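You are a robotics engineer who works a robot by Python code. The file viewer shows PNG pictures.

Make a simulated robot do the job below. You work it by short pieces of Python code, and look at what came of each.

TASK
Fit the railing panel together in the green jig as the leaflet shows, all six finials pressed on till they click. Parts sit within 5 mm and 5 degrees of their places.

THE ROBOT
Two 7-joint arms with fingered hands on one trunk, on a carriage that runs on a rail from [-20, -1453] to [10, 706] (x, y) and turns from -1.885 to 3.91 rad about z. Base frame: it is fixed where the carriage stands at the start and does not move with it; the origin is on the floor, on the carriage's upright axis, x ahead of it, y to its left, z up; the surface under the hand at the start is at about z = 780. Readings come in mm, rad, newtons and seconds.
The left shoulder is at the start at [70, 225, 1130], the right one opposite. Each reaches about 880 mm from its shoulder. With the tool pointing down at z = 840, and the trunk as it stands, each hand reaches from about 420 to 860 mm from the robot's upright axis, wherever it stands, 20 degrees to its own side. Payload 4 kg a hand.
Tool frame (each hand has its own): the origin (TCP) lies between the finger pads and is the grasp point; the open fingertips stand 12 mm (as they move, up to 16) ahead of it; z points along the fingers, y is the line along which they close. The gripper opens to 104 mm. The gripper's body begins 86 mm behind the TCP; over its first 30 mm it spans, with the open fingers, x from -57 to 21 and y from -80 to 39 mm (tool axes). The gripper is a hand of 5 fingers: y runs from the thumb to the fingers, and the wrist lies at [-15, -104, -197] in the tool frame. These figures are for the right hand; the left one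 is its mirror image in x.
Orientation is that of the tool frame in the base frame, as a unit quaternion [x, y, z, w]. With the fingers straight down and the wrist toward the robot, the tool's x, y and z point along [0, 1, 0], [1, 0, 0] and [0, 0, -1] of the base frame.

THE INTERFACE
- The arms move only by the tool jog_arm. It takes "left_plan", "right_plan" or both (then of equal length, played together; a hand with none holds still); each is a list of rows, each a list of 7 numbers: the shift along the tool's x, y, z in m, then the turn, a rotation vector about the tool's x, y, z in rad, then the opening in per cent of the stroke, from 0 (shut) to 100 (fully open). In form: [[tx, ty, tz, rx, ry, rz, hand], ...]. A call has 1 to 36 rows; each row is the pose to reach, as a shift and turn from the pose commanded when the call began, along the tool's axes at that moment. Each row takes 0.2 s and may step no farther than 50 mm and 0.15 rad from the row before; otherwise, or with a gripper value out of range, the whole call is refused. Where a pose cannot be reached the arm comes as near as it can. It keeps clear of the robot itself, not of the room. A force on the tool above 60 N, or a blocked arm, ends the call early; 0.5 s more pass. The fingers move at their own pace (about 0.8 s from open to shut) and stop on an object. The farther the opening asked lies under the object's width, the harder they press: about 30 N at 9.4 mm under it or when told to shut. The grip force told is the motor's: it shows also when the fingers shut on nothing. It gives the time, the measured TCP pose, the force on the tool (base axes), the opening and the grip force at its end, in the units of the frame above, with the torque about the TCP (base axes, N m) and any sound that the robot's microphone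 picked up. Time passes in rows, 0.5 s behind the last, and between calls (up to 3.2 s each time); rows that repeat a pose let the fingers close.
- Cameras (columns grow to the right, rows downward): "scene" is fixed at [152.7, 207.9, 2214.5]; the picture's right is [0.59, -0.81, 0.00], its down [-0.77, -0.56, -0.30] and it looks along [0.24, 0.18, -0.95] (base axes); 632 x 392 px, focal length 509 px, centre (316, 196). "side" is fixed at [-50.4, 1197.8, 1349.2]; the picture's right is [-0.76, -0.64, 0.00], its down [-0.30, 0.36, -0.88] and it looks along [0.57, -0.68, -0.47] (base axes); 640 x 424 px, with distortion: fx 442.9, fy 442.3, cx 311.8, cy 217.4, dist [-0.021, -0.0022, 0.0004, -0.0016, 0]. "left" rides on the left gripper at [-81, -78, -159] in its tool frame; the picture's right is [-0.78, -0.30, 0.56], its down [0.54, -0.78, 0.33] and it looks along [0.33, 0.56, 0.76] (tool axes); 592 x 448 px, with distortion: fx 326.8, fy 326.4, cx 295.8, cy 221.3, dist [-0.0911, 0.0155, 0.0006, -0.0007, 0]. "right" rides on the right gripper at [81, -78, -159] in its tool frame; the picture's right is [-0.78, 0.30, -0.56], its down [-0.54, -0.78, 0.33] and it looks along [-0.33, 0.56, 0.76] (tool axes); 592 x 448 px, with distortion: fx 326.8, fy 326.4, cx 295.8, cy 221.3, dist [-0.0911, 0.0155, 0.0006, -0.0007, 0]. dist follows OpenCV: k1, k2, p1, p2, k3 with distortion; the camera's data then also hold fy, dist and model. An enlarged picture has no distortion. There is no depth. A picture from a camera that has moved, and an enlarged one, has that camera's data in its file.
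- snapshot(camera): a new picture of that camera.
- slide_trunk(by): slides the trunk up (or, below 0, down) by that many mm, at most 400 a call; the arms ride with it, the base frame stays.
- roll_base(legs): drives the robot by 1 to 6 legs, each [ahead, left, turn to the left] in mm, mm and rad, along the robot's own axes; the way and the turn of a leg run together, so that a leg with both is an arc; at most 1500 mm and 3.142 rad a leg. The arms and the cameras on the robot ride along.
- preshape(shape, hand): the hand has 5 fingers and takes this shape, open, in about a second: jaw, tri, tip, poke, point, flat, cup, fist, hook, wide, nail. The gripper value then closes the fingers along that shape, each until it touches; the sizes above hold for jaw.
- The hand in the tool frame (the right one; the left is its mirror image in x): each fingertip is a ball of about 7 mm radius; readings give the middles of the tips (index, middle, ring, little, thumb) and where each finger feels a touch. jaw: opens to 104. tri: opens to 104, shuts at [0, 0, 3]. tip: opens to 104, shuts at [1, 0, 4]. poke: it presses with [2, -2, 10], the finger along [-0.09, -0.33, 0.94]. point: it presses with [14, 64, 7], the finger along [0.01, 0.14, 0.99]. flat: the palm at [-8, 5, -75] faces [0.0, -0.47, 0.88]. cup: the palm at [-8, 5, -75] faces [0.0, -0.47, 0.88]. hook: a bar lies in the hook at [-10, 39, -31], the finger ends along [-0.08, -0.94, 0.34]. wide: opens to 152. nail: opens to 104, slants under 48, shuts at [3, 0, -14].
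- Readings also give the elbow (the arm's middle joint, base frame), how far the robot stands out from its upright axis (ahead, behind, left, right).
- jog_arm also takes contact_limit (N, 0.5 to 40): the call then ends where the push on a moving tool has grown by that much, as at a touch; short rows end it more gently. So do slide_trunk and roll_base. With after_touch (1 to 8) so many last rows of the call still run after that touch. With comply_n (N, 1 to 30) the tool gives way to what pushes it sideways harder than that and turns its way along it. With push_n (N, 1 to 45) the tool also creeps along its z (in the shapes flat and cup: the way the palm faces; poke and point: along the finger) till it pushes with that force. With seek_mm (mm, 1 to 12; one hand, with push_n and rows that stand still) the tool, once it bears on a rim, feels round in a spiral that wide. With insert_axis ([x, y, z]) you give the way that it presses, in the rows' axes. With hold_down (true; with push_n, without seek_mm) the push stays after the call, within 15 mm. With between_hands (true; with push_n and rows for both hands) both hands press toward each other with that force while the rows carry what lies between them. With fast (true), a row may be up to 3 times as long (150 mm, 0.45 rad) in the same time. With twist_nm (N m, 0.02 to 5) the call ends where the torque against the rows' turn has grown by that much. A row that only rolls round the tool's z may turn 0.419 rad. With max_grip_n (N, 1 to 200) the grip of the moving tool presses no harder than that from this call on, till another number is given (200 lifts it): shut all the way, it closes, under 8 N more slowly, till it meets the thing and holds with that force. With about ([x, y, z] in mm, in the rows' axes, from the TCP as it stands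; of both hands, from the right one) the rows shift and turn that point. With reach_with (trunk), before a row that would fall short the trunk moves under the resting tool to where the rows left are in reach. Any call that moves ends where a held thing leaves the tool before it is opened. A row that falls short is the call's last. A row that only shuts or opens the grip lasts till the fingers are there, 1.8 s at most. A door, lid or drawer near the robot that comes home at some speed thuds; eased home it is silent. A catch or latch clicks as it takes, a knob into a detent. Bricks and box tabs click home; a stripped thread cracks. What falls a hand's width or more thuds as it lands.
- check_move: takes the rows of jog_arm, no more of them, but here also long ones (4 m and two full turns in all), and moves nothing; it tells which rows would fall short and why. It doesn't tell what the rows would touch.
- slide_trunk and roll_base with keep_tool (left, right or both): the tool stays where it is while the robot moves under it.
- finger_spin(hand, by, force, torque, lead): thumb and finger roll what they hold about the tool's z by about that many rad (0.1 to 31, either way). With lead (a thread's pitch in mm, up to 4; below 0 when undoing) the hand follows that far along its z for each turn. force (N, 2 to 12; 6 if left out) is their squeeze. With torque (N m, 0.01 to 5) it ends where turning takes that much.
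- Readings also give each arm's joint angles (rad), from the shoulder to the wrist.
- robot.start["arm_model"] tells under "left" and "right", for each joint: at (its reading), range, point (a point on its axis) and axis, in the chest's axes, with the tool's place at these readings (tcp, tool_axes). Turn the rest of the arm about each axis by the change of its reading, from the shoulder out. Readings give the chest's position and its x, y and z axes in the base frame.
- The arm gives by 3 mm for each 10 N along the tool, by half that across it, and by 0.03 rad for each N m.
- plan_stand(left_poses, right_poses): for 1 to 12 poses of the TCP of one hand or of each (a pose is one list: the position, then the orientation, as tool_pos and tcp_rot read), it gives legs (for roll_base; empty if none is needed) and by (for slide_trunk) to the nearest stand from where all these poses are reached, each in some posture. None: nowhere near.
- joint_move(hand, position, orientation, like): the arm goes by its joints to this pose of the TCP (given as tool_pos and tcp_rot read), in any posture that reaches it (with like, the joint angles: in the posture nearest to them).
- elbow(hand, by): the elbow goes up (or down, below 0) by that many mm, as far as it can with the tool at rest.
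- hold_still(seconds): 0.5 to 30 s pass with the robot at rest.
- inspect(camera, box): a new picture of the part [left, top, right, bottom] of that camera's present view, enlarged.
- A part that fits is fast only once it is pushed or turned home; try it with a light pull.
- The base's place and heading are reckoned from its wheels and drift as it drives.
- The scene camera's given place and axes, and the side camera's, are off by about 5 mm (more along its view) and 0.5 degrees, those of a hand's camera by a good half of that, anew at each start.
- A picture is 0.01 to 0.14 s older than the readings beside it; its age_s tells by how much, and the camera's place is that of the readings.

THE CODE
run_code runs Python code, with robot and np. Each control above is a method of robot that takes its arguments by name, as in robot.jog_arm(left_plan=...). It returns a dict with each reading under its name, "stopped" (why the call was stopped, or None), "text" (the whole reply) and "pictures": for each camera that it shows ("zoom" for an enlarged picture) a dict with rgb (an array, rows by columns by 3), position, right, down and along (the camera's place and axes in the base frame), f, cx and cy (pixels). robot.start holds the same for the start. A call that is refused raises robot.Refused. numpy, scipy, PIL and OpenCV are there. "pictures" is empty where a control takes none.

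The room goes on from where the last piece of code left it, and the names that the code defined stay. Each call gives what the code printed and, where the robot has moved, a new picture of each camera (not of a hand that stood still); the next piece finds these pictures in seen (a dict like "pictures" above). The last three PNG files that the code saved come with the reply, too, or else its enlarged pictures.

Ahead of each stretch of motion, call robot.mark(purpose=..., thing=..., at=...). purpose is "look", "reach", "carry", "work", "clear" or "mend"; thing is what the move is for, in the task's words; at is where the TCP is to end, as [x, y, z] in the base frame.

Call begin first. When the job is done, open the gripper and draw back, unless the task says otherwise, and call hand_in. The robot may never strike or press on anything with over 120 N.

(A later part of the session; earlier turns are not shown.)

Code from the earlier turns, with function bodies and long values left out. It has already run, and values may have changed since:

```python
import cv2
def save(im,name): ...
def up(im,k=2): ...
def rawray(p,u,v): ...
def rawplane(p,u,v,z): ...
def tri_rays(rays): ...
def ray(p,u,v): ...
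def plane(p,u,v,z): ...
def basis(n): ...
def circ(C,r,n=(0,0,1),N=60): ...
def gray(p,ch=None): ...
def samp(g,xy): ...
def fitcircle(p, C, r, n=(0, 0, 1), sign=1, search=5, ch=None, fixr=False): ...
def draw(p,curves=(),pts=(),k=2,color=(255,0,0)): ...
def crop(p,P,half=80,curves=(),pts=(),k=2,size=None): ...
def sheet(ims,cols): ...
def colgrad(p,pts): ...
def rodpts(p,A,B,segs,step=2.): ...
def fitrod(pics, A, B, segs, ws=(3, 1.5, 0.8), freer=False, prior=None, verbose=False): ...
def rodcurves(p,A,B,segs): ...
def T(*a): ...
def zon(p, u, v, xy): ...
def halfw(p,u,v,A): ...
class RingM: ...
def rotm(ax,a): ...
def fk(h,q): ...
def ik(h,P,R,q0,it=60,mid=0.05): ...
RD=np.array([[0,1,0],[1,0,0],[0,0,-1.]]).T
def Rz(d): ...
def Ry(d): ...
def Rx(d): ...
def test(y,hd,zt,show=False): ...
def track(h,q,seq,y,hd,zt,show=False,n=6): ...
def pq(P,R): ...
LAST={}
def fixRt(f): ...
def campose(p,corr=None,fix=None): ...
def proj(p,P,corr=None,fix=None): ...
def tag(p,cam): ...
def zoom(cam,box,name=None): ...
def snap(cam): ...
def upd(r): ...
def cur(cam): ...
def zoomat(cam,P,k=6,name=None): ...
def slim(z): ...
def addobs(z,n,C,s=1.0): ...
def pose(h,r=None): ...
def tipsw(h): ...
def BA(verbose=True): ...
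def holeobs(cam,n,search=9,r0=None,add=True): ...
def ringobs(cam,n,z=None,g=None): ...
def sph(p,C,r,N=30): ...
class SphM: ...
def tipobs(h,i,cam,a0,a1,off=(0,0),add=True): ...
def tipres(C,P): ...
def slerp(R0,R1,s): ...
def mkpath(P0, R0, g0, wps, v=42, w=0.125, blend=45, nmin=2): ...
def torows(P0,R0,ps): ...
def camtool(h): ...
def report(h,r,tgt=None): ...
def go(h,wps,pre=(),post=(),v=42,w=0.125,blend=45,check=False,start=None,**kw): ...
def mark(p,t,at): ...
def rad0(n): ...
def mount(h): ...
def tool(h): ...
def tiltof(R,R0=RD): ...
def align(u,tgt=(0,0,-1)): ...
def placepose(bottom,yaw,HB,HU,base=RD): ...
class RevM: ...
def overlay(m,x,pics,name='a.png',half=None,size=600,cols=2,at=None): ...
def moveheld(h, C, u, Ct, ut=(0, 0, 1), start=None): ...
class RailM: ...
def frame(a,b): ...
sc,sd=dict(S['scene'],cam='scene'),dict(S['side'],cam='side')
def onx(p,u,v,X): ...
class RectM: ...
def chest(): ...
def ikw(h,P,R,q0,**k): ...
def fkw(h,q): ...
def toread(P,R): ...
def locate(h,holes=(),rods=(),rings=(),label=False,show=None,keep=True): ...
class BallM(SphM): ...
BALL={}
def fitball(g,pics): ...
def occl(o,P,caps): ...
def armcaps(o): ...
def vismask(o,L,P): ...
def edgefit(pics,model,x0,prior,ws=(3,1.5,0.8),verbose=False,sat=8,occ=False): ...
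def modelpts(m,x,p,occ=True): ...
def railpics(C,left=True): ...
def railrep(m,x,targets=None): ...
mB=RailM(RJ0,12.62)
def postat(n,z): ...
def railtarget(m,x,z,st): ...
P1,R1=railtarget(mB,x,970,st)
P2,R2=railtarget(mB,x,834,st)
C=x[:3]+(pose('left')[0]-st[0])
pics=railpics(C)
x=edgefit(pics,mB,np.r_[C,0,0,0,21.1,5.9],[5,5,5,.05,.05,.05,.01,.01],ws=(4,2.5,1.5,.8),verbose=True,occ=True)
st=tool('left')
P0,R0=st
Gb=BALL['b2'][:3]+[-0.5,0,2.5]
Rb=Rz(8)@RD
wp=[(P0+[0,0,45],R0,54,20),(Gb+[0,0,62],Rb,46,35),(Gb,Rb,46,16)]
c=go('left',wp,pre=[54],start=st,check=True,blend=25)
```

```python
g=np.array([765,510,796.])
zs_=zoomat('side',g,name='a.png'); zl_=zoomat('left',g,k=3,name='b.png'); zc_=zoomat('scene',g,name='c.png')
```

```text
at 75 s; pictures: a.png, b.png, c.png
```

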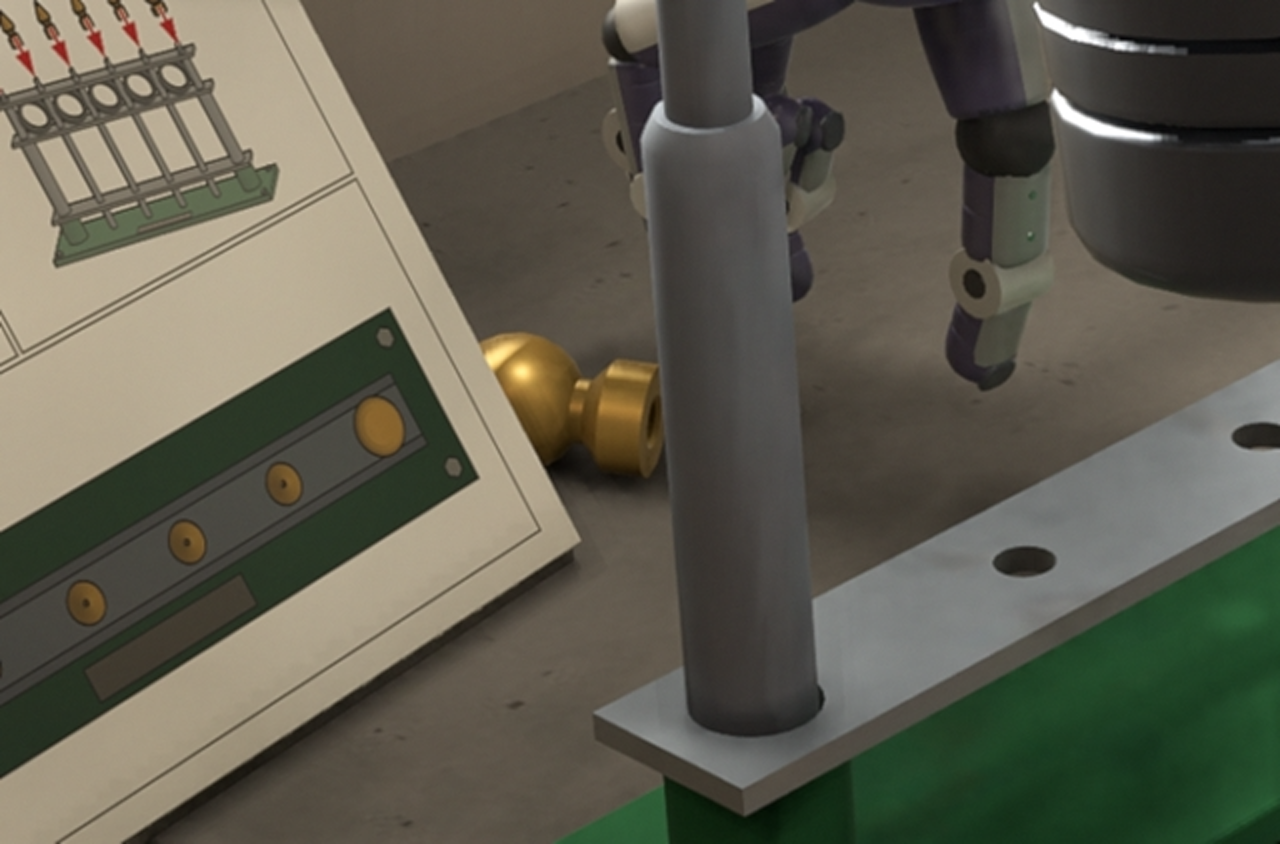

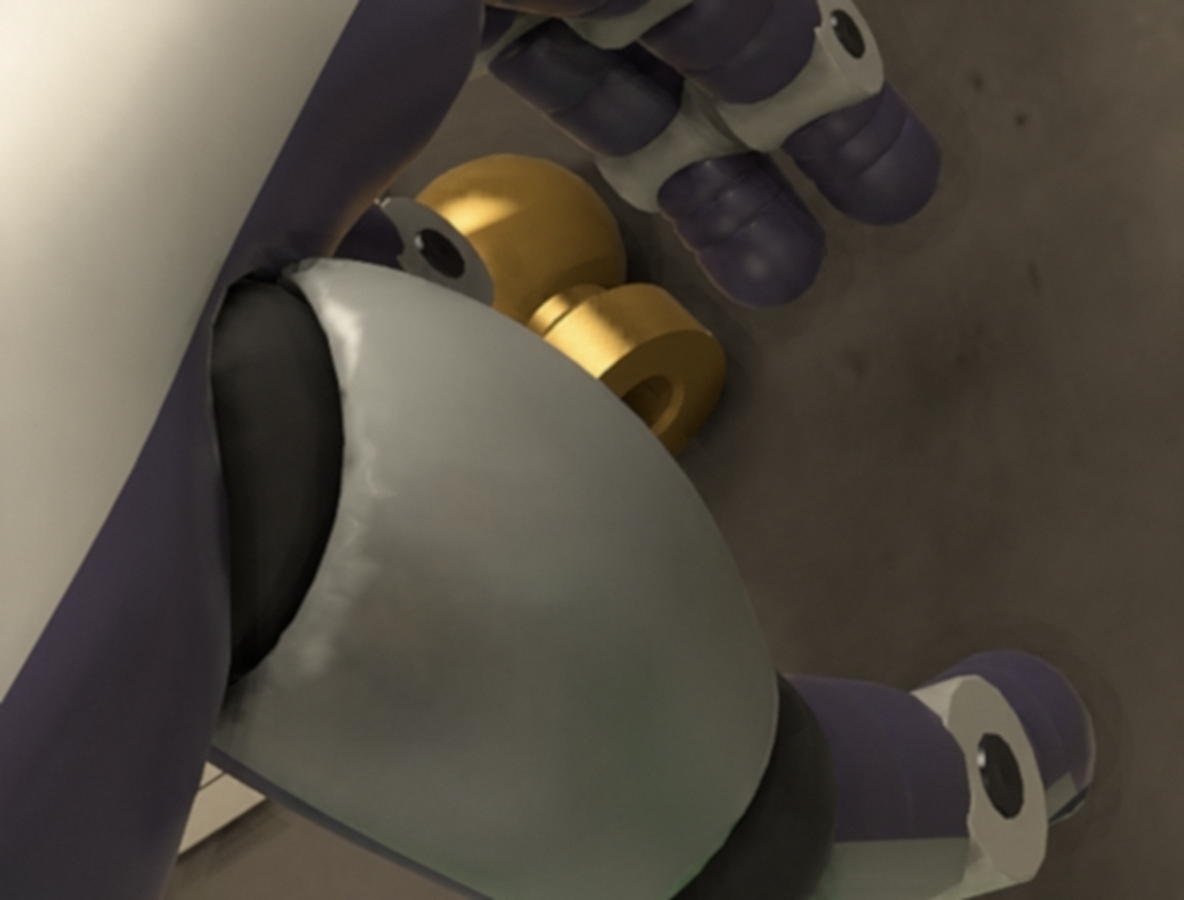

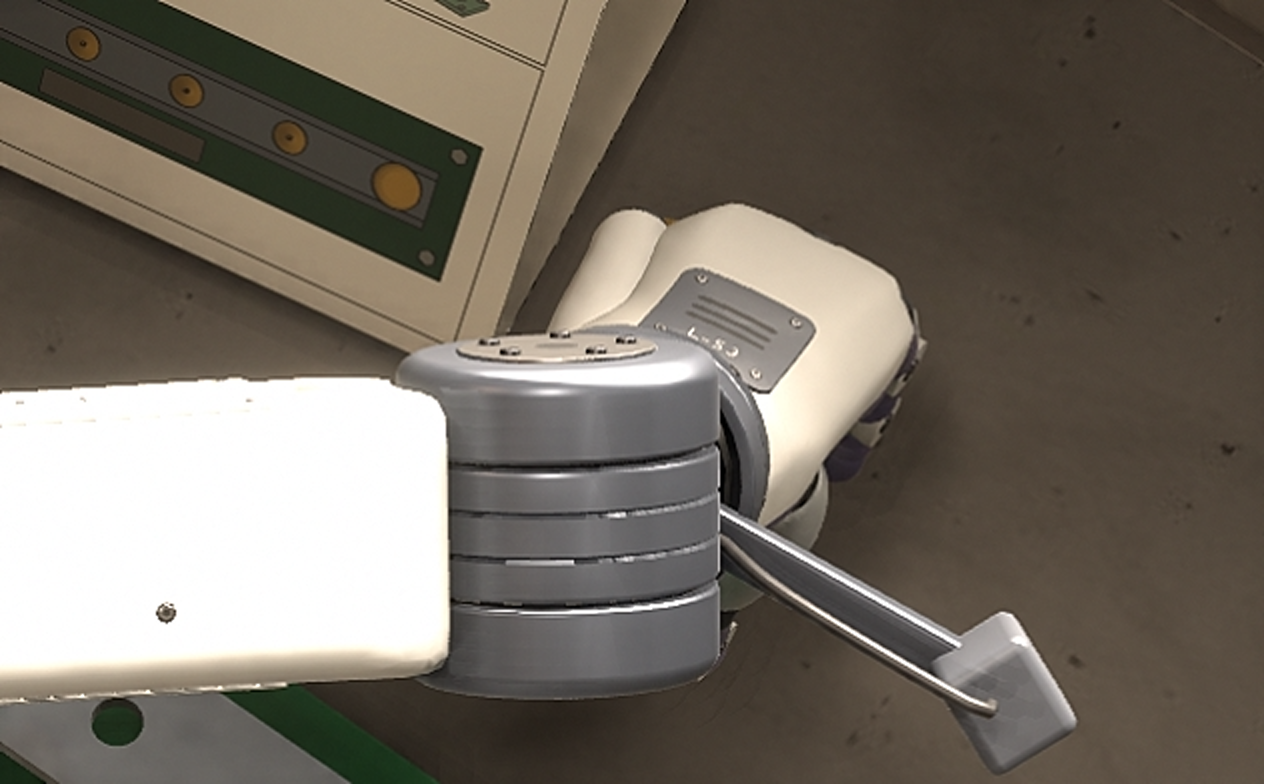

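```python
ps=mkpath(P0,R0,54,wp,42,0.125,25)
print(np.array([p[0] for p in ps]).round(0))
bc=tri_rays([ray(zs_,522/2,400/2),ray(zl_,512/2,265/2)]); print('ball',bc,plane(zs_,522/2,400/2,796.1),plane(zl_,512/2,265/2,796.1))
ba=tri_rays([ray(zs_,654/2,420/2),ray(zl_,645/2,408/2)]); print('base',ba,plane(zs_,654/2,420/2,793),plane(zl_,645/2,408/2,793))
print('leaflet corner',plane(zs_,575/2,558/2,780.3),tri_rays([ray(zs_,580/2,540/2),ray(sc,342,124)]))
zq=zoomat('right',[800,550,800],k=3,name='a.png')
```

```text
[[602. 446. 842.]
 [602. 446. 853.]
 [604. 446. 871.]
 [630. 449. 882.]
 [665. 453. 881.]
 [699. 457. 879.]
 [732. 461. 875.]
 [744. 462. 857.]
 [744. 462. 841.]
 [744. 462. 827.]
 [744. 462. 818.]
 [744. 462. 815.]]
ball (array([794.281, 521.119, 796.033]), [np.float64(0.3809201800621524), np.float64(0.3809201800621271)]) [793.523 521.409 796.1  ] [794.663 521.393 796.1  ]
base (array([767.936, 504.756, 792.952]), [np.float64(0.13230637754351465), np.float64(0.1323063775437829)]) [767.652 504.87  793.   ] [768.047 504.827 793.   ]
leaflet corner [750.779 544.844 780.3  ] (array([748.772, 545.829, 786.521]), [np.float64(1.0961220425801046), np.float64(1.0961220425802307)])
at 75 s; pictures: a.png
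```

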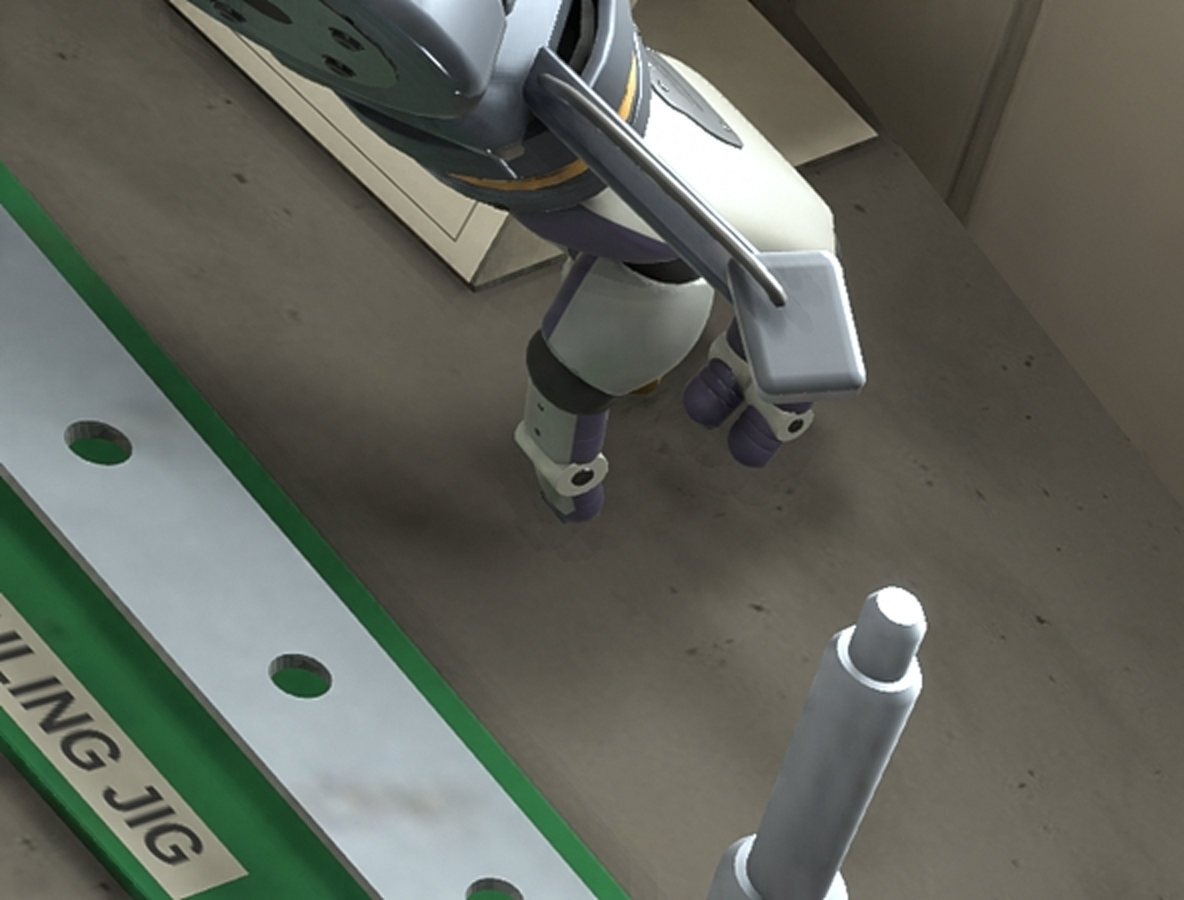

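```python
def handcaps(h,w):
    # capsules (A,B,r) in the tool frame, tri shape, opening w
    a=w/2+7; k=lambda c0,c1:c0+c1*w; sx=1 if h=='left' else -1
    C=[]
    for x0,dz in((-9,0),(9,-2)):
        tip=(x0,a,4); dip=(x0,k(18,.47),-13+dz); pip=(x0,k(31,.27),-38+dz); mcp=(x0,30,-80)
        C+=[(tip,dip,7.5),(dip,pip,8.5),(pip,mcp,10)]
    C+=[((27,26,-82),(27,24,-44),9.5),((27,24,-44),(26,0,-44),9),((26,0,-44),(25,-7,-58),8),((44,20,-86),(42,19,-54),9),((42,19,-54),(39,0,-52),8.5),((39,0,-52),(36,-8,-63),8)]
    ip=(0,-k(20,.45),-17); mp=(0,-k(36,.22),-52)
    C+=[((0,-a-.5,3),ip,8.5),(ip,mp,10),(mp,(-3,-36,-85),17)]
    for x0,x1 in((-8,-3),(10,10),(27,22),(44,35)): C+=[((x0,26,-86),(x1,-45,-122),15)]
    C+=[((15,-62,-140),(15,-80,-165),38),((15,-104,-197),(15,-103,-196),56),((-81,-78,-159),(-88,-88,-176),26),((-85,-85,-172),(-10,-82,-165),11)]
    return [(np.array(A,float)*[sx,1,1],np.array(B,float)*[sx,1,1],r) for A,B,r in C]
def handsph(h,w):
    out=[]
    for A,B,r in handcaps(h,w):
        for s in np.linspace(0,1,max(2,int(np.linalg.norm(B-A)/6)+1)): out.append(np.r_[A+(B-A)*s,r])
    return np.array(out)
P,R=tool('left'); HS=handsph('left',47)
ims=[]
for c,k in(('side',3.5),('right',2.2),('scene',4)):
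    z=zoomat(c,P+[-20,0,70],k=k); ims.append(cv2.resize(draw(z,[sph(z,P+R@s[:3],s[3],10) for s in HS[::2]]),(800,560)))
save(sheet(ims,2),'a.png')
LA,LB,LC=np.array([750,545,781.]),np.array([685,960,781.]),np.array([893.7,572.5,1047.6])
def dleaf(Q):
    e1=LB-LA; L1=np.linalg.norm(e1); e1=e1/L1; e2=LC-LA; e2=e2-e1*(e2@e1); L2=np.linalg.norm(e2); e2/=L2
    d=Q-LA; a=np.clip(d@e1,0,L1); b=np.clip(d@e2,0,L2); d1=np.linalg.norm(d-a[:,None]*e1-b[:,None]*e2,axis=1)
    e3=np.cross(e1,[0,0,1.]); e3/=np.linalg.norm(e3); b=np.clip(d@e3,0,200); d2=np.linalg.norm(d-a[:,None]*e1-b[:,None]*e3,axis=1)
    return np.minimum(d1,d2)-2
def dseg(Q,A,B): t=np.clip((Q-A)@(B-A)/((B-A)@(B-A)),0,1); return np.linalg.norm(Q-A-t[:,None]*(B-A),axis=1)
BC=np.array([794.3,521.3,796.1]); BB=np.array([767.9,504.8,793.]); res=[]
q0=np.array(LAST['left_joint angles']); c0,Rc=chest()
for yaw in(-30,-40,-50,-58):
  for roll in(20,30,40,50):
    for pitch in(0,8,15):
        R=Rz(yaw)@Ry(-pitch)@Rx(roll)@RD; Pg=BC-R@[0,0,3.3]; Q=Pg+HS[:,:3]@R.T
        dl=(dleaf(Q)-HS[:,3]).min(); dt=(Q[:,2]-HS[:,3]-780.3).min(); wr=Pg+R@[15,-104,-197]
        sh=c0+[70,225,0]; res.append((yaw,roll,pitch,round(dl,1),round(dt,1),wr.round(),round(np.linalg.norm(wr-sh)),round(np.linalg.norm((wr-sh)[:2]))))
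for r_ in res:
    if r_[3]>4: print(r_)
```

```text
at 75 s; pictures: a.png
```

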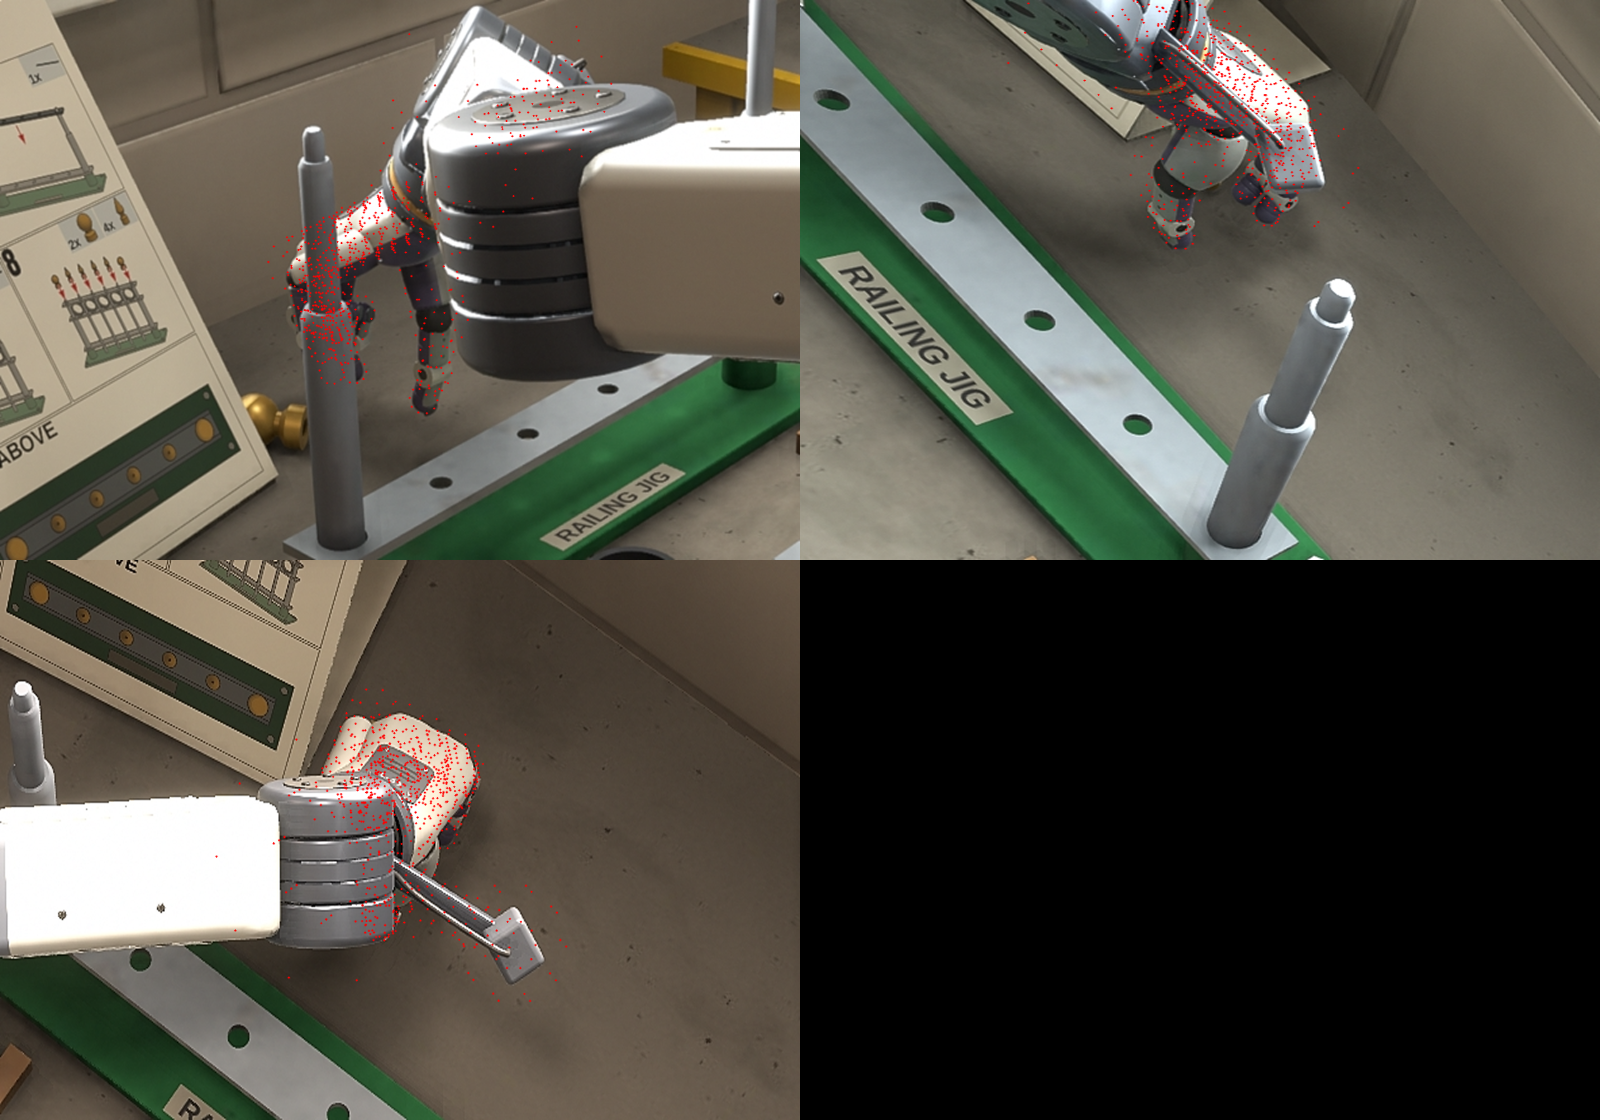

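```python
ax=(BC-BB)/np.linalg.norm(BC-BB); print(np.linalg.norm(BC-BB),np.degrees(np.arctan2(ax[1],ax[0])),np.degrees(np.arcsin(ax[2])))
Mf=BB+ax*23.0; HS=handsph('left',60)
for yaw in(20,26,32):
  for roll in(0,10,20,30,40):
    for pitch in(6,12):
        R=Rz(yaw)@Ry(-pitch)@Rx(roll)@RD; Pg=Mf-R@[0,0,3.3]; Q=Pg+HS[:,:3]@R.T
        d=dleaf(Q)-HS[:,3]; dt=(Q[:,2]-HS[:,3]-780.3).min(); wr=Pg+R@[15,-104,-197]; sh=c0+[70,225,0]
        print(yaw,roll,pitch,round(d.min(),1),HS[d.argmin()].round(),round(dt,1),wr.round(),round(np.linalg.norm(wr-sh)),round(np.linalg.norm((wr-sh)[:2])),[round(np.linalg.norm(wr-(c0+Rz(hd)@[70,225,0]))) for hd in(-10,-15,-20)])
```

```text
31.2860991496223 32.00538320808343 5.686514195435059
20 0 6 -8.3 [ 42.  19. -54.   9.] 2.9 [665. 488. 984.] 621 603 [582, 563, 545]
20 0 12 -6.9 [ 27.  24. -50.  10.] -1.0 [647. 482. 970.] 609 587 [570, 551, 533]
20 10 6 -6.4 [ 42.  19. -54.   9.] 2.9 [677. 456. 983.] 640 623 [600, 581, 562]
20 10 12 0.1 [ 42.  19. -54.   9.] -1.0 [660. 449. 969.] 628 607 [589, 570, 551]
20 20 6 1.8 [ 42.  19. -54.   9.] 2.8 [690. 424. 977.] 661 643 [622, 602, 584]
20 20 12 6.7 [ 42.  19. -54.   9.] -1.0 [673. 417. 963.] 651 629 [611, 592, 573]
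20 30 6 13.1 [ 42.  19. -54.   9.] 2.8 [702. 393. 964.] 685 665 [645, 626, 607]
20 30 12 16.6 [ 42.  19. -54.   9.] -1.1 [686. 387. 951.] 676 652 [637, 617, 598]
20 40 6 20.8 [ 9. 37.  4.  8.] 2.8 [714. 366. 947.] 710 686 [670, 651, 632]
20 40 12 23.9 [ 9. 37.  4.  8.] -1.1 [700. 360. 933.] 703 674 [663, 644, 625]
26 0 6 -9.2 [ 27.  25. -57.  10.] 2.9 [669. 476. 984.] 627 610 [588, 569, 550]
26 0 12 -7.5 [ 27.  24. -44.  10.] -1.0 [652. 468. 970.] 616 595 [577, 558, 540]
26 10 6 -3.4 [ 42.  19. -54.   9.] 2.9 [684. 444. 983.] 649 632 [609, 590, 572]
26 10 12 0.7 [ 27.  24. -44.  10.] -1.0 [667. 436. 969.] 639 618 [599, 580, 562]
26 20 6 2.2 [ 42.  19. -54.   9.] 2.8 [700. 414. 977.] 674 656 [634, 615, 596]
26 20 12 8.1 [ 42.  19. -54.   9.] -1.0 [684. 406. 963.] 665 643 [625, 606, 587]
26 30 6 12.4 [ 42.  19. -54.   9.] 2.8 [716. 385. 964.] 700 680 [660, 641, 622]
26 30 12 16.8 [ 42.  19. -54.   9.] -1.1 [700. 378. 951.] 692 668 [653, 633, 614]
26 40 6 18.7 [ 9. 37.  4.  8.] 2.8 [730. 359. 947.] 727 703 [687, 668, 648]
26 40 12 22.1 [ 9. 37.  4.  8.] -1.1 [717. 352. 933.] 721 693 [681, 662, 643]
32 0 6 -10.0 [ 27.  24. -50.  10.] 2.9 [674. 464. 984.] 634 617 [595, 576, 557]
32 0 12 -7.9 [ 27.  24. -44.  10.] -1.0 [658. 454. 970.] 625 604 [586, 567, 548]
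32 10 6 -1.1 [ 27.  24. -44.  10.] 2.9 [692. 434. 983.] 660 643 [620, 600, 582]
32 10 12 0.1 [ 27.  24. -44.  10.] -1.0 [676. 424. 969.] 651 631 [611, 592, 573]
32 20 6 3.1 [ 42.  19. -54.   9.] 2.8 [711. 405. 977.] 687 669 [647, 627, 608]
32 20 12 8.7 [ 27.  24. -44.  10.] -1.0 [696. 396. 963.] 679 658 [639, 620, 601]
32 30 6 11.8 [ 42.  19. -54.   9.] 2.8 [730. 378. 964.] 715 696 [675, 656, 637]
32 30 12 17.1 [ 42.  19. -54.   9.] -1.1 [715. 369. 951.] 709 685 [669, 649, 630]
32 40 6 17.0 [ 9. 37.  4.  8.] 2.8 [747. 354. 947.] 744 721 [704, 685, 665]
32 40 12 19.8 [-9. 37.  4.  8.] -1.1 [734. 346. 933.] 739 712 [699, 680, 660]
at 75 s; pictures: none, as the robot has not moved
```

```python
Rg=Rz(19)@Ry(-7)@Rx(26)@RD; Pg=BC+[0,0,-0.6]-Rg@[0,7.6,3.3]; Ppre=Pg-Rg[:,2]*42
st=tool('left'); P0,R0=st
print(Pg,Ppre,'base in tool',Rg.T@(BB-Pg))
wp=[(P0+[0,-4,40],slerp(R0,Rg,.35),54,14),(Ppre,Rg,60,14)]
def clear(ps,h='left',extra=None):
    out=[]
    for P,R,g in ps:
        H=handsph(h,g*1.04); Q=P+H[:,:3]@R.T
        out.append([(dleaf(Q)-H[:,3]).min(),(Q[:,2]-H[:,3]-780.3).min()]+([] if extra is None else [(f(Q)-H[:,3]).min() for f in extra]))
    return np.array(out).round(1)
dfin=lambda Q:np.minimum(np.linalg.norm(Q-BC,axis=1)-15.8,np.hypot(np.clip(np.abs((Q-BB)@ax-5)-5,0,None),np.clip(np.linalg.norm(np.cross(Q-BB,ax),axis=1)-12.7,0,None)))
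ps=mkpath(P0,R0,46,wp,blend=20,w=.08)+mkpath(Ppre,Rg,60,[(Pg,Rg,60,8)])
print(clear(ps,extra=[dfin]).T)
wr=Pg+Rg@[15,-104,-197]
for dz in(0,-60,-90,-120): print(dz,np.linalg.norm(wr-(c0+[70,225,dz])))
go('left',wp+[(Pg,Rg,60)],start=st,check=True,blend=10)
```

```text
[787.297 517.359 797.518] [788.941 498.452 834.986] base in tool [ -5.764 -22.812  -0.864]
[[49.3 54.9 63.9 66.6 57.9 48.5 41.4 37.8 34.4 32.8 31.9 29.1 24.7 19.7 14.8 10.5  8.   7.2]
 [24.  31.7 44.4 56.6 56.1 51.5 46.8 42.4 39.7 38.8 37.5 33.6 27.2 20.1 12.9  6.5  2.6  1.3]
 [17.7 22.4 32.1 42.9 41.8 34.4 29.  27.3 24.7 22.4 21.2 17.7 12.6  8.6  6.9  6.1  5.6  5.4]]
0 670.8512773845292
-60 658.83149114111
-90 654.8035448854873
-120 652.1322190092914
11 rows: left hand would fall short: row 9, 10, 11 (row 9: the arm is stretched; short by 12.0 mm and 0.035 rad; the last pose is in reach with the trunk moved by -50.0 mm; with reach_with the robot looks for a place from which the rows are in reach)
left fingertips at the last pose, as now bent (base frame): [[820.0, 523.0, 793.0], [814.0, 538.0, 801.0], [775.0, 512.0, 857.0], [771.0, 518.0, 867.0], [758.0, 510.0, 790.0]]
at 75 s; pictures: scene, side
```

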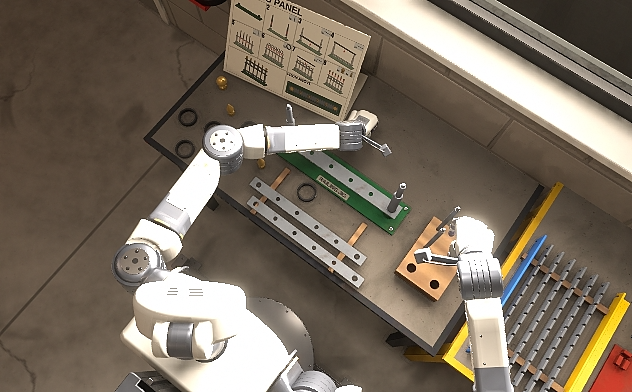

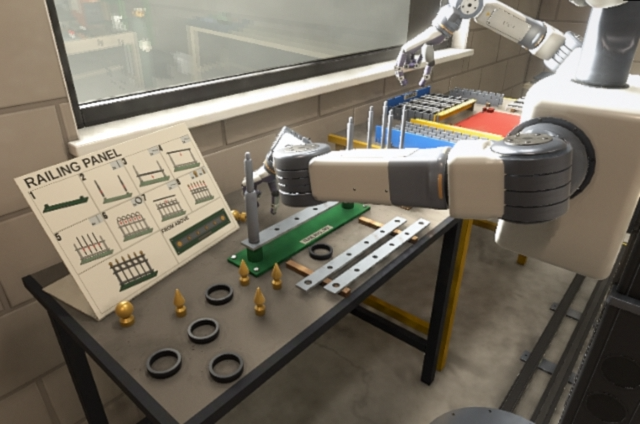

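```python
H=handsph('left',57); out=[]
for yaw in(12,16,20,24):
  for roll in(16,19,22,25):
    for pitch in(11,14,17):
      for dz in(1,2.5,4):
        R=Rz(yaw)@Ry(-pitch)@Rx(roll)@RD; P=BC+[0,0,dz]-R@[0,6.5,3.3]; Q=P+H[:,:3]@R.T
        dl=(dleaf(Q)-H[:,3]).min(); dt=(Q[:,2]-H[:,3]-780.3).min(); df=(dfin(Q)-H[:,3]).min(); wr=P+R@[15,-104,-197]
        th=P+R@[0,-31,3]-BB; off=np.linalg.norm(np.cross(th,ax))
        if dl>5.5 and dt>0.8: out.append((round(np.linalg.norm(wr-(c0+[70,225,0]))),yaw,roll,pitch,dz,round(dl,1),round(dt,1),round(df,1),round(off,1)))
for o_ in sorted(out)[:25]: print([float(a) for a in o_])
```

```text
[634.0, 12.0, 22.0, 14.0, 4.0, 7.0, 1.3, -0.4, 12.4]
[640.0, 12.0, 25.0, 14.0, 4.0, 10.0, 1.3, -0.4, 12.4]
[643.0, 16.0, 22.0, 14.0, 4.0, 8.0, 1.3, 0.3, 10.0]
[645.0, 12.0, 25.0, 11.0, 2.5, 7.7, 2.0, -0.0, 12.5]
[645.0, 12.0, 25.0, 11.0, 4.0, 8.1, 3.5, -0.2, 12.5]
[645.0, 20.0, 19.0, 14.0, 4.0, 6.8, 1.3, 1.0, 7.6]
[648.0, 16.0, 22.0, 11.0, 4.0, 5.6, 3.5, 0.6, 10.1]
[650.0, 16.0, 25.0, 14.0, 4.0, 10.9, 1.3, 0.4, 10.0]
[652.0, 20.0, 22.0, 14.0, 4.0, 9.1, 1.3, 1.0, 7.6]
[654.0, 16.0, 25.0, 11.0, 4.0, 8.7, 3.5, 0.6, 10.1]
[654.0, 24.0, 19.0, 14.0, 4.0, 7.9, 1.3, 1.5, 5.1]
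[655.0, 16.0, 25.0, 11.0, 2.5, 8.3, 2.0, 0.7, 10.1]
[657.0, 20.0, 22.0, 11.0, 2.5, 6.0, 2.0, 1.4, 7.6]
[657.0, 20.0, 22.0, 11.0, 4.0, 6.5, 3.5, 1.3, 7.6]
[660.0, 20.0, 25.0, 14.0, 4.0, 11.7, 1.3, 1.0, 7.6]
[662.0, 24.0, 22.0, 14.0, 4.0, 10.2, 1.3, 1.5, 5.1]
[664.0, 20.0, 25.0, 11.0, 2.5, 8.9, 2.0, 1.4, 7.6]
[664.0, 20.0, 25.0, 11.0, 4.0, 9.3, 3.5, 1.3, 7.6]
[666.0, 24.0, 22.0, 11.0, 4.0, 7.4, 3.5, 1.8, 5.1]
[667.0, 24.0, 22.0, 11.0, 2.5, 6.9, 2.0, 1.9, 5.1]
[670.0, 24.0, 25.0, 14.0, 4.0, 12.6, 1.3, 1.5, 5.1]
[674.0, 24.0, 25.0, 11.0, 2.5, 9.6, 2.0, 1.9, 5.1]
[674.0, 24.0, 25.0, 11.0, 4.0, 10.0, 3.5, 1.8, 5.1]
at 75 s; pictures: none, as the robot has not moved
```

```python
Rg=Rz(20)@Ry(-8.5)@Rx(25)@RD; Pg=BC+[0,0,0.6]-Rg@[0,7.2,3.3]; Ppre=Pg-Rg[:,2]*30
print(clear([(Pg,Rg,58)],extra=[dfin]),Rg.T@(BB-Pg))
mark('mend','fallen ball finial',Pg)
r=upd(robot.slide_trunk(by=-110,keep_tool='both')); report('left',r); report('right',r)
st=tool('left'); P0,R0=st
wp=[(P0+[0,-4,36],slerp(R0,Rg,.35),54,12),(Ppre+[0,-2,4],Rg,58,12)]
c=go('left',wp+[(Pg,Rg,58)],start=st,check=True,blend=10)
if 'every row' in c['text'] and r['stopped'] is None:
    r=go('left',wp,start=st,blend=18,w=.07); print(LAST['left_fingertips'])
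    zoomat('left',BC,k=2.5,name='a.png'); zoomat('scene',BC+[0,0,40],name='b.png'); zoomat('side',BC+[0,0,20],name='c.png')
```

```text
[[7.1 1.5 4. ]] [ -5.513 -23.464  -0.199]
left t=77.1 P=[743.  460.5 814.6] tilt=[-0.    0.49  8.05] F=[-0.9  0.4  0.5] Tq=[0.   0.04 0.03] w=47.0 grip=0.1
   q [ 1.553  0.258 -1.557  1.093  1.    -1.229  1.072] elbow [ 406.3  683.5 1013.2] chest z 1019.0 stopped: None
right t=77.1 P=[ 519.5  104.2 1121.6] tilt=[ 0.16  0.16 20.07] F=[ 0.5 -0.4 -0.1] Tq=[ 0.01 -0.03  0.04] w=33.5 grip=0.1
   q [ 2.152  1.031 -1.398  1.658 -1.405  1.592 -2.786] elbow [ 231.7 -114.6 1123.6] chest z 1019.0 stopped: None
12 rows: every row is in reach
left fingertips at the last pose, as now bent (base frame): [[821.0, 522.0, 794.0], [814.0, 537.0, 802.0], [774.0, 511.0, 856.0], [769.0, 517.0, 866.0], [759.0, 508.0, 789.0]]
left t=80.4 P=[790.4 502.1 827.9] tilt=[25.9  -4.19 21.32] F=[-0.1  0.   0.1] Tq=[ 0.01 -0.01 -0.01] w=60.2 grip=0.2 err=[ 2.2  0.  -1.6] [-4. -4. -4.]
   q [ 1.566 -0.148 -1.73   0.421  0.82  -1.358  0.927] elbow [ 406.5  546.9 1011.3] chest z 1019.1 stopped: None
   > left joints allow a turn about the tool's z of: [1.047, 0.0]
[[-9.6, 36.9, 3.8], [8.4, 37.7, 4.3], [24.7, -7.5, -56.5], [36.6, -7.8, -61.9], [0.2, -38.6, 3.0]]
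at 80 s; pictures: scene, left, side, a.png, b.png, c.png
```

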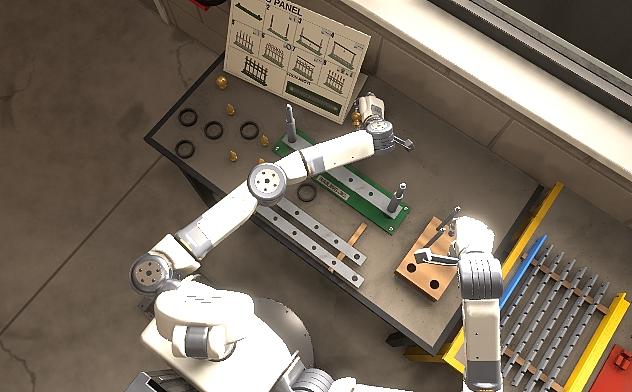

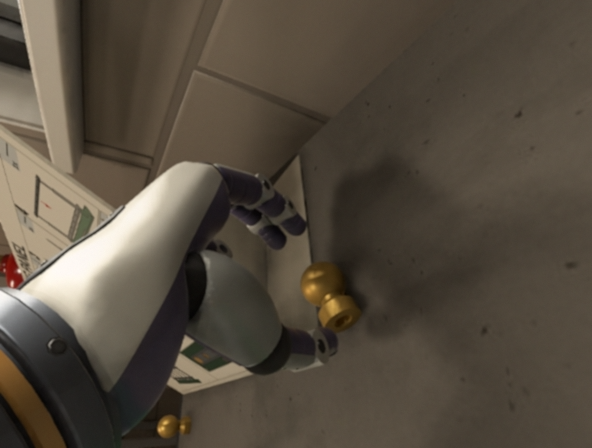

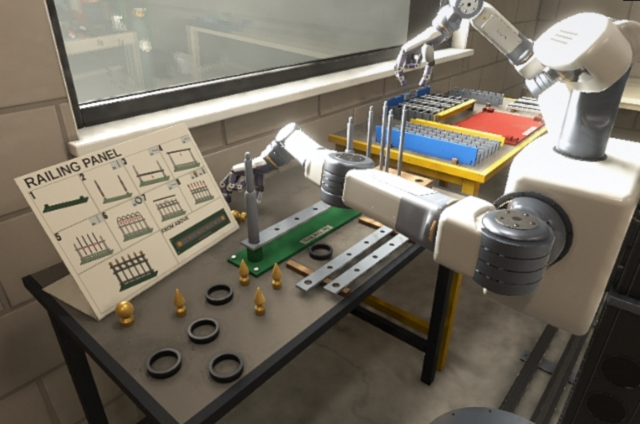

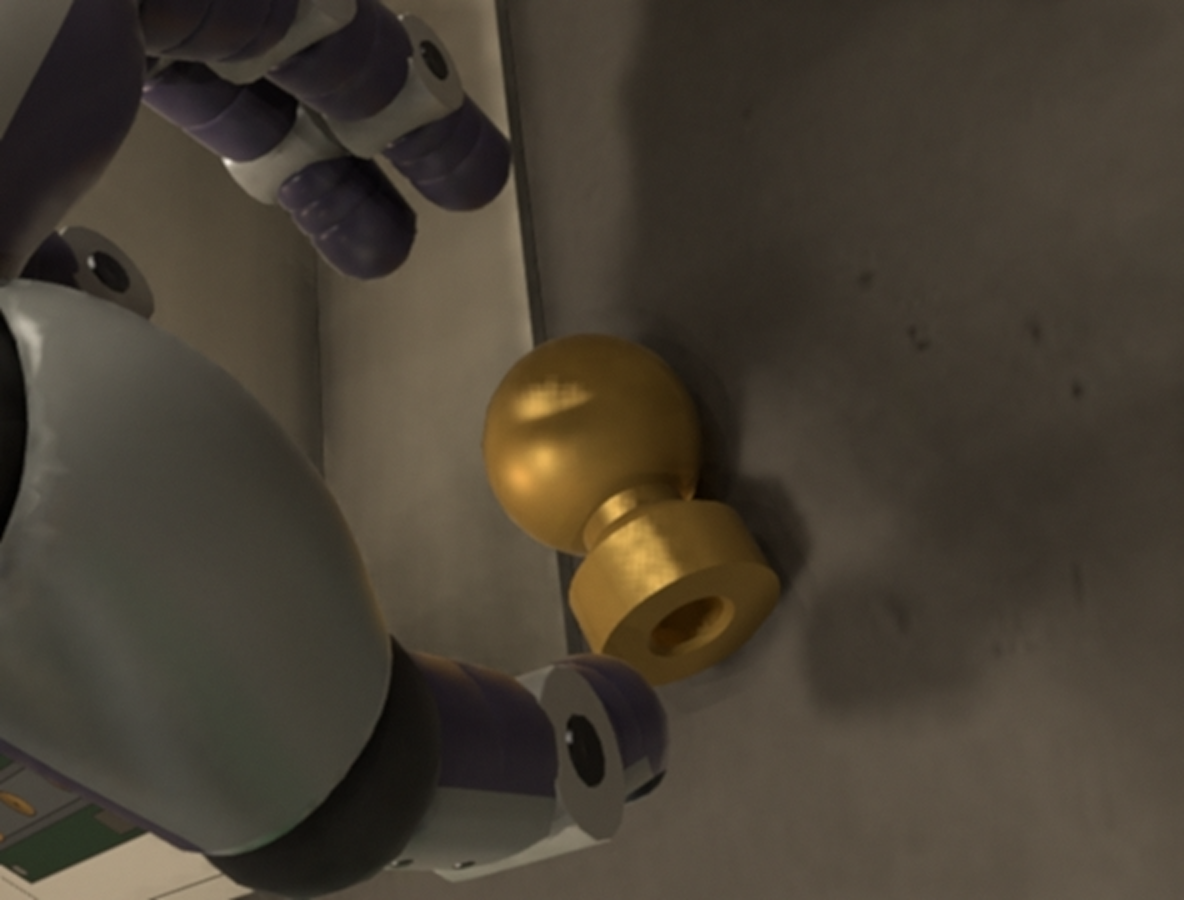

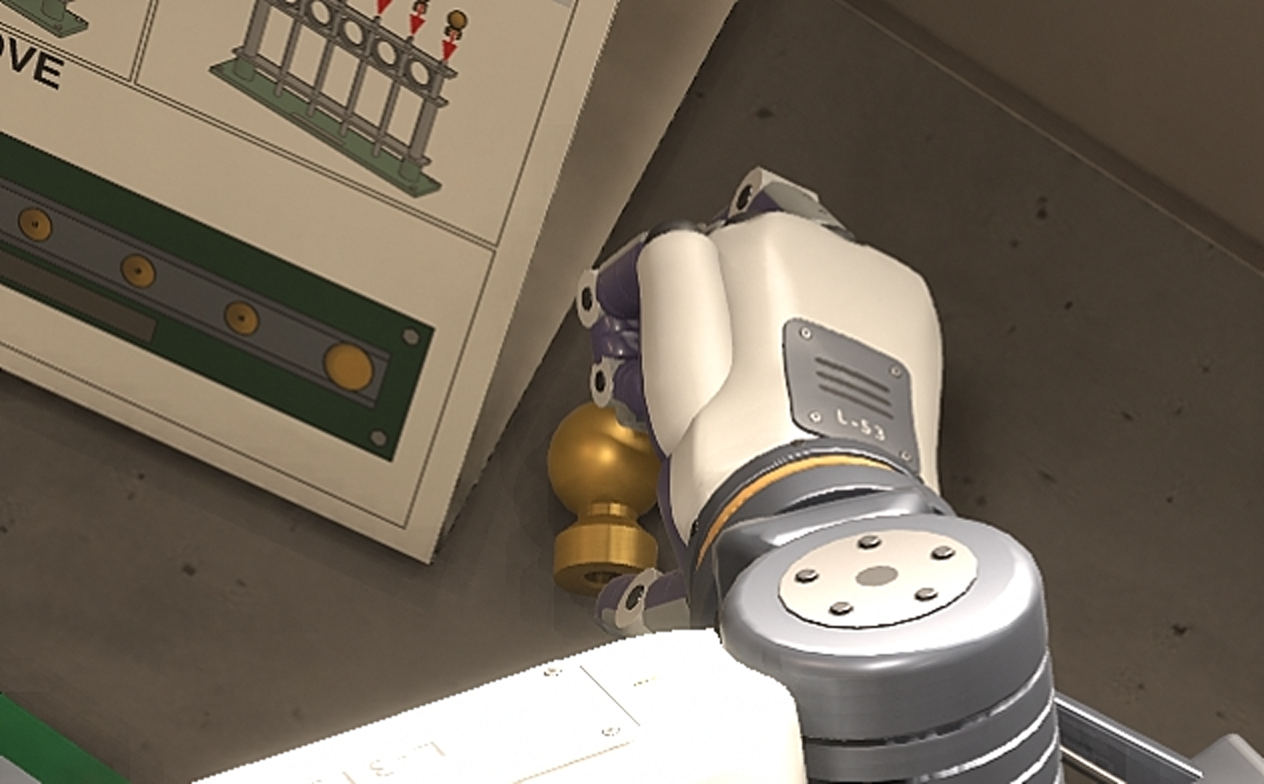

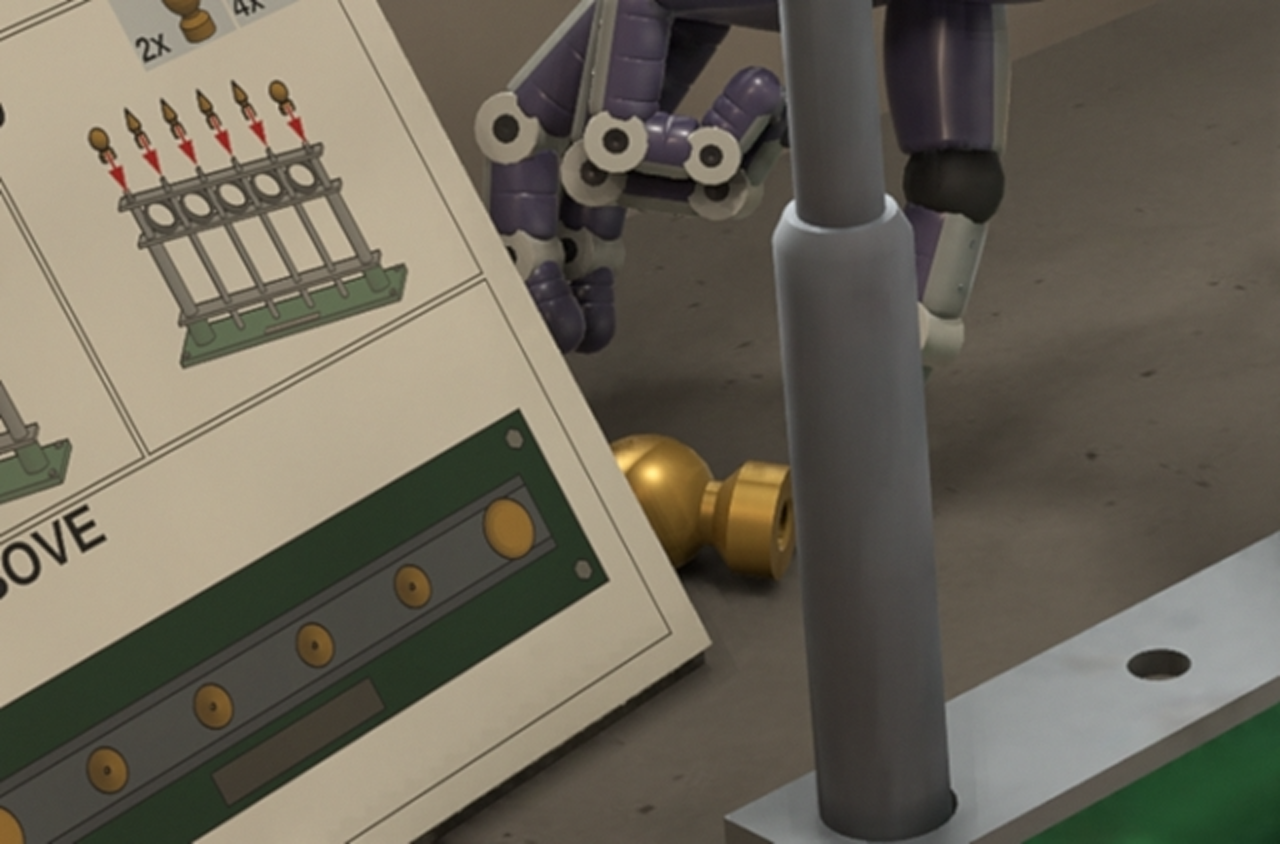

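```python
zl_=zoomat('left',BC,k=2.5); zc_=zoomat('scene',BC+[0,0,40])
print(proj(zl_,BC)*2,proj(zl_,BB)*2,proj(zc_,BC)*2,proj(zc_,BB)*2)
st=tool('left'); print(st[0],pose('left')[0])
r=go('left',[(Pg,Rg,58,5)],start=st,contact_limit=3); print(LAST['left_fingertips'])
zl_=zoomat('left',BC,k=3); P,R=tool('left'); print(P-Pg,R.T@(BC-P))
save(draw(zl_,[sph(zl_,BC,15.8)]),'a.png'); zoomat('scene',BC+[0,0,40],name='b.png')
```

```text
[586.029 438.876] [683.72  620.806] [617.005 462.905] [610.012 579.272]
[790.201 502.255 827.068] [790.444 502.145 827.9  ]
left t=82.6 P=[787.1 516.7 800.6] tilt=[26.41 -3.86 21.66] F=[-0.1  0.7 -0.1] Tq=[ 0.02 -0.02 -0.03] w=60.2 grip=0.0 err=[-0.5 -0.7  2. ] [4. 1. 3.]
   q [ 1.522 -0.094 -1.688  0.492  0.745 -1.368  0.96 ] elbow [413.3 568.2 997.5] chest z 1015.3 stopped: None
   > left joints allow a turn about the tool's z of: [1.047, -0.175]
[[-9.6, 36.9, 3.8], [8.4, 37.7, 4.3], [24.7, -7.5, -56.5], [36.6, -7.8, -61.9], [0.2, -38.6, 3.0]]
[-0.6   -0.38   1.707] [-0.909  7.553  5.509]
at 83 s; pictures: scene, left, side, a.png, b.png
```

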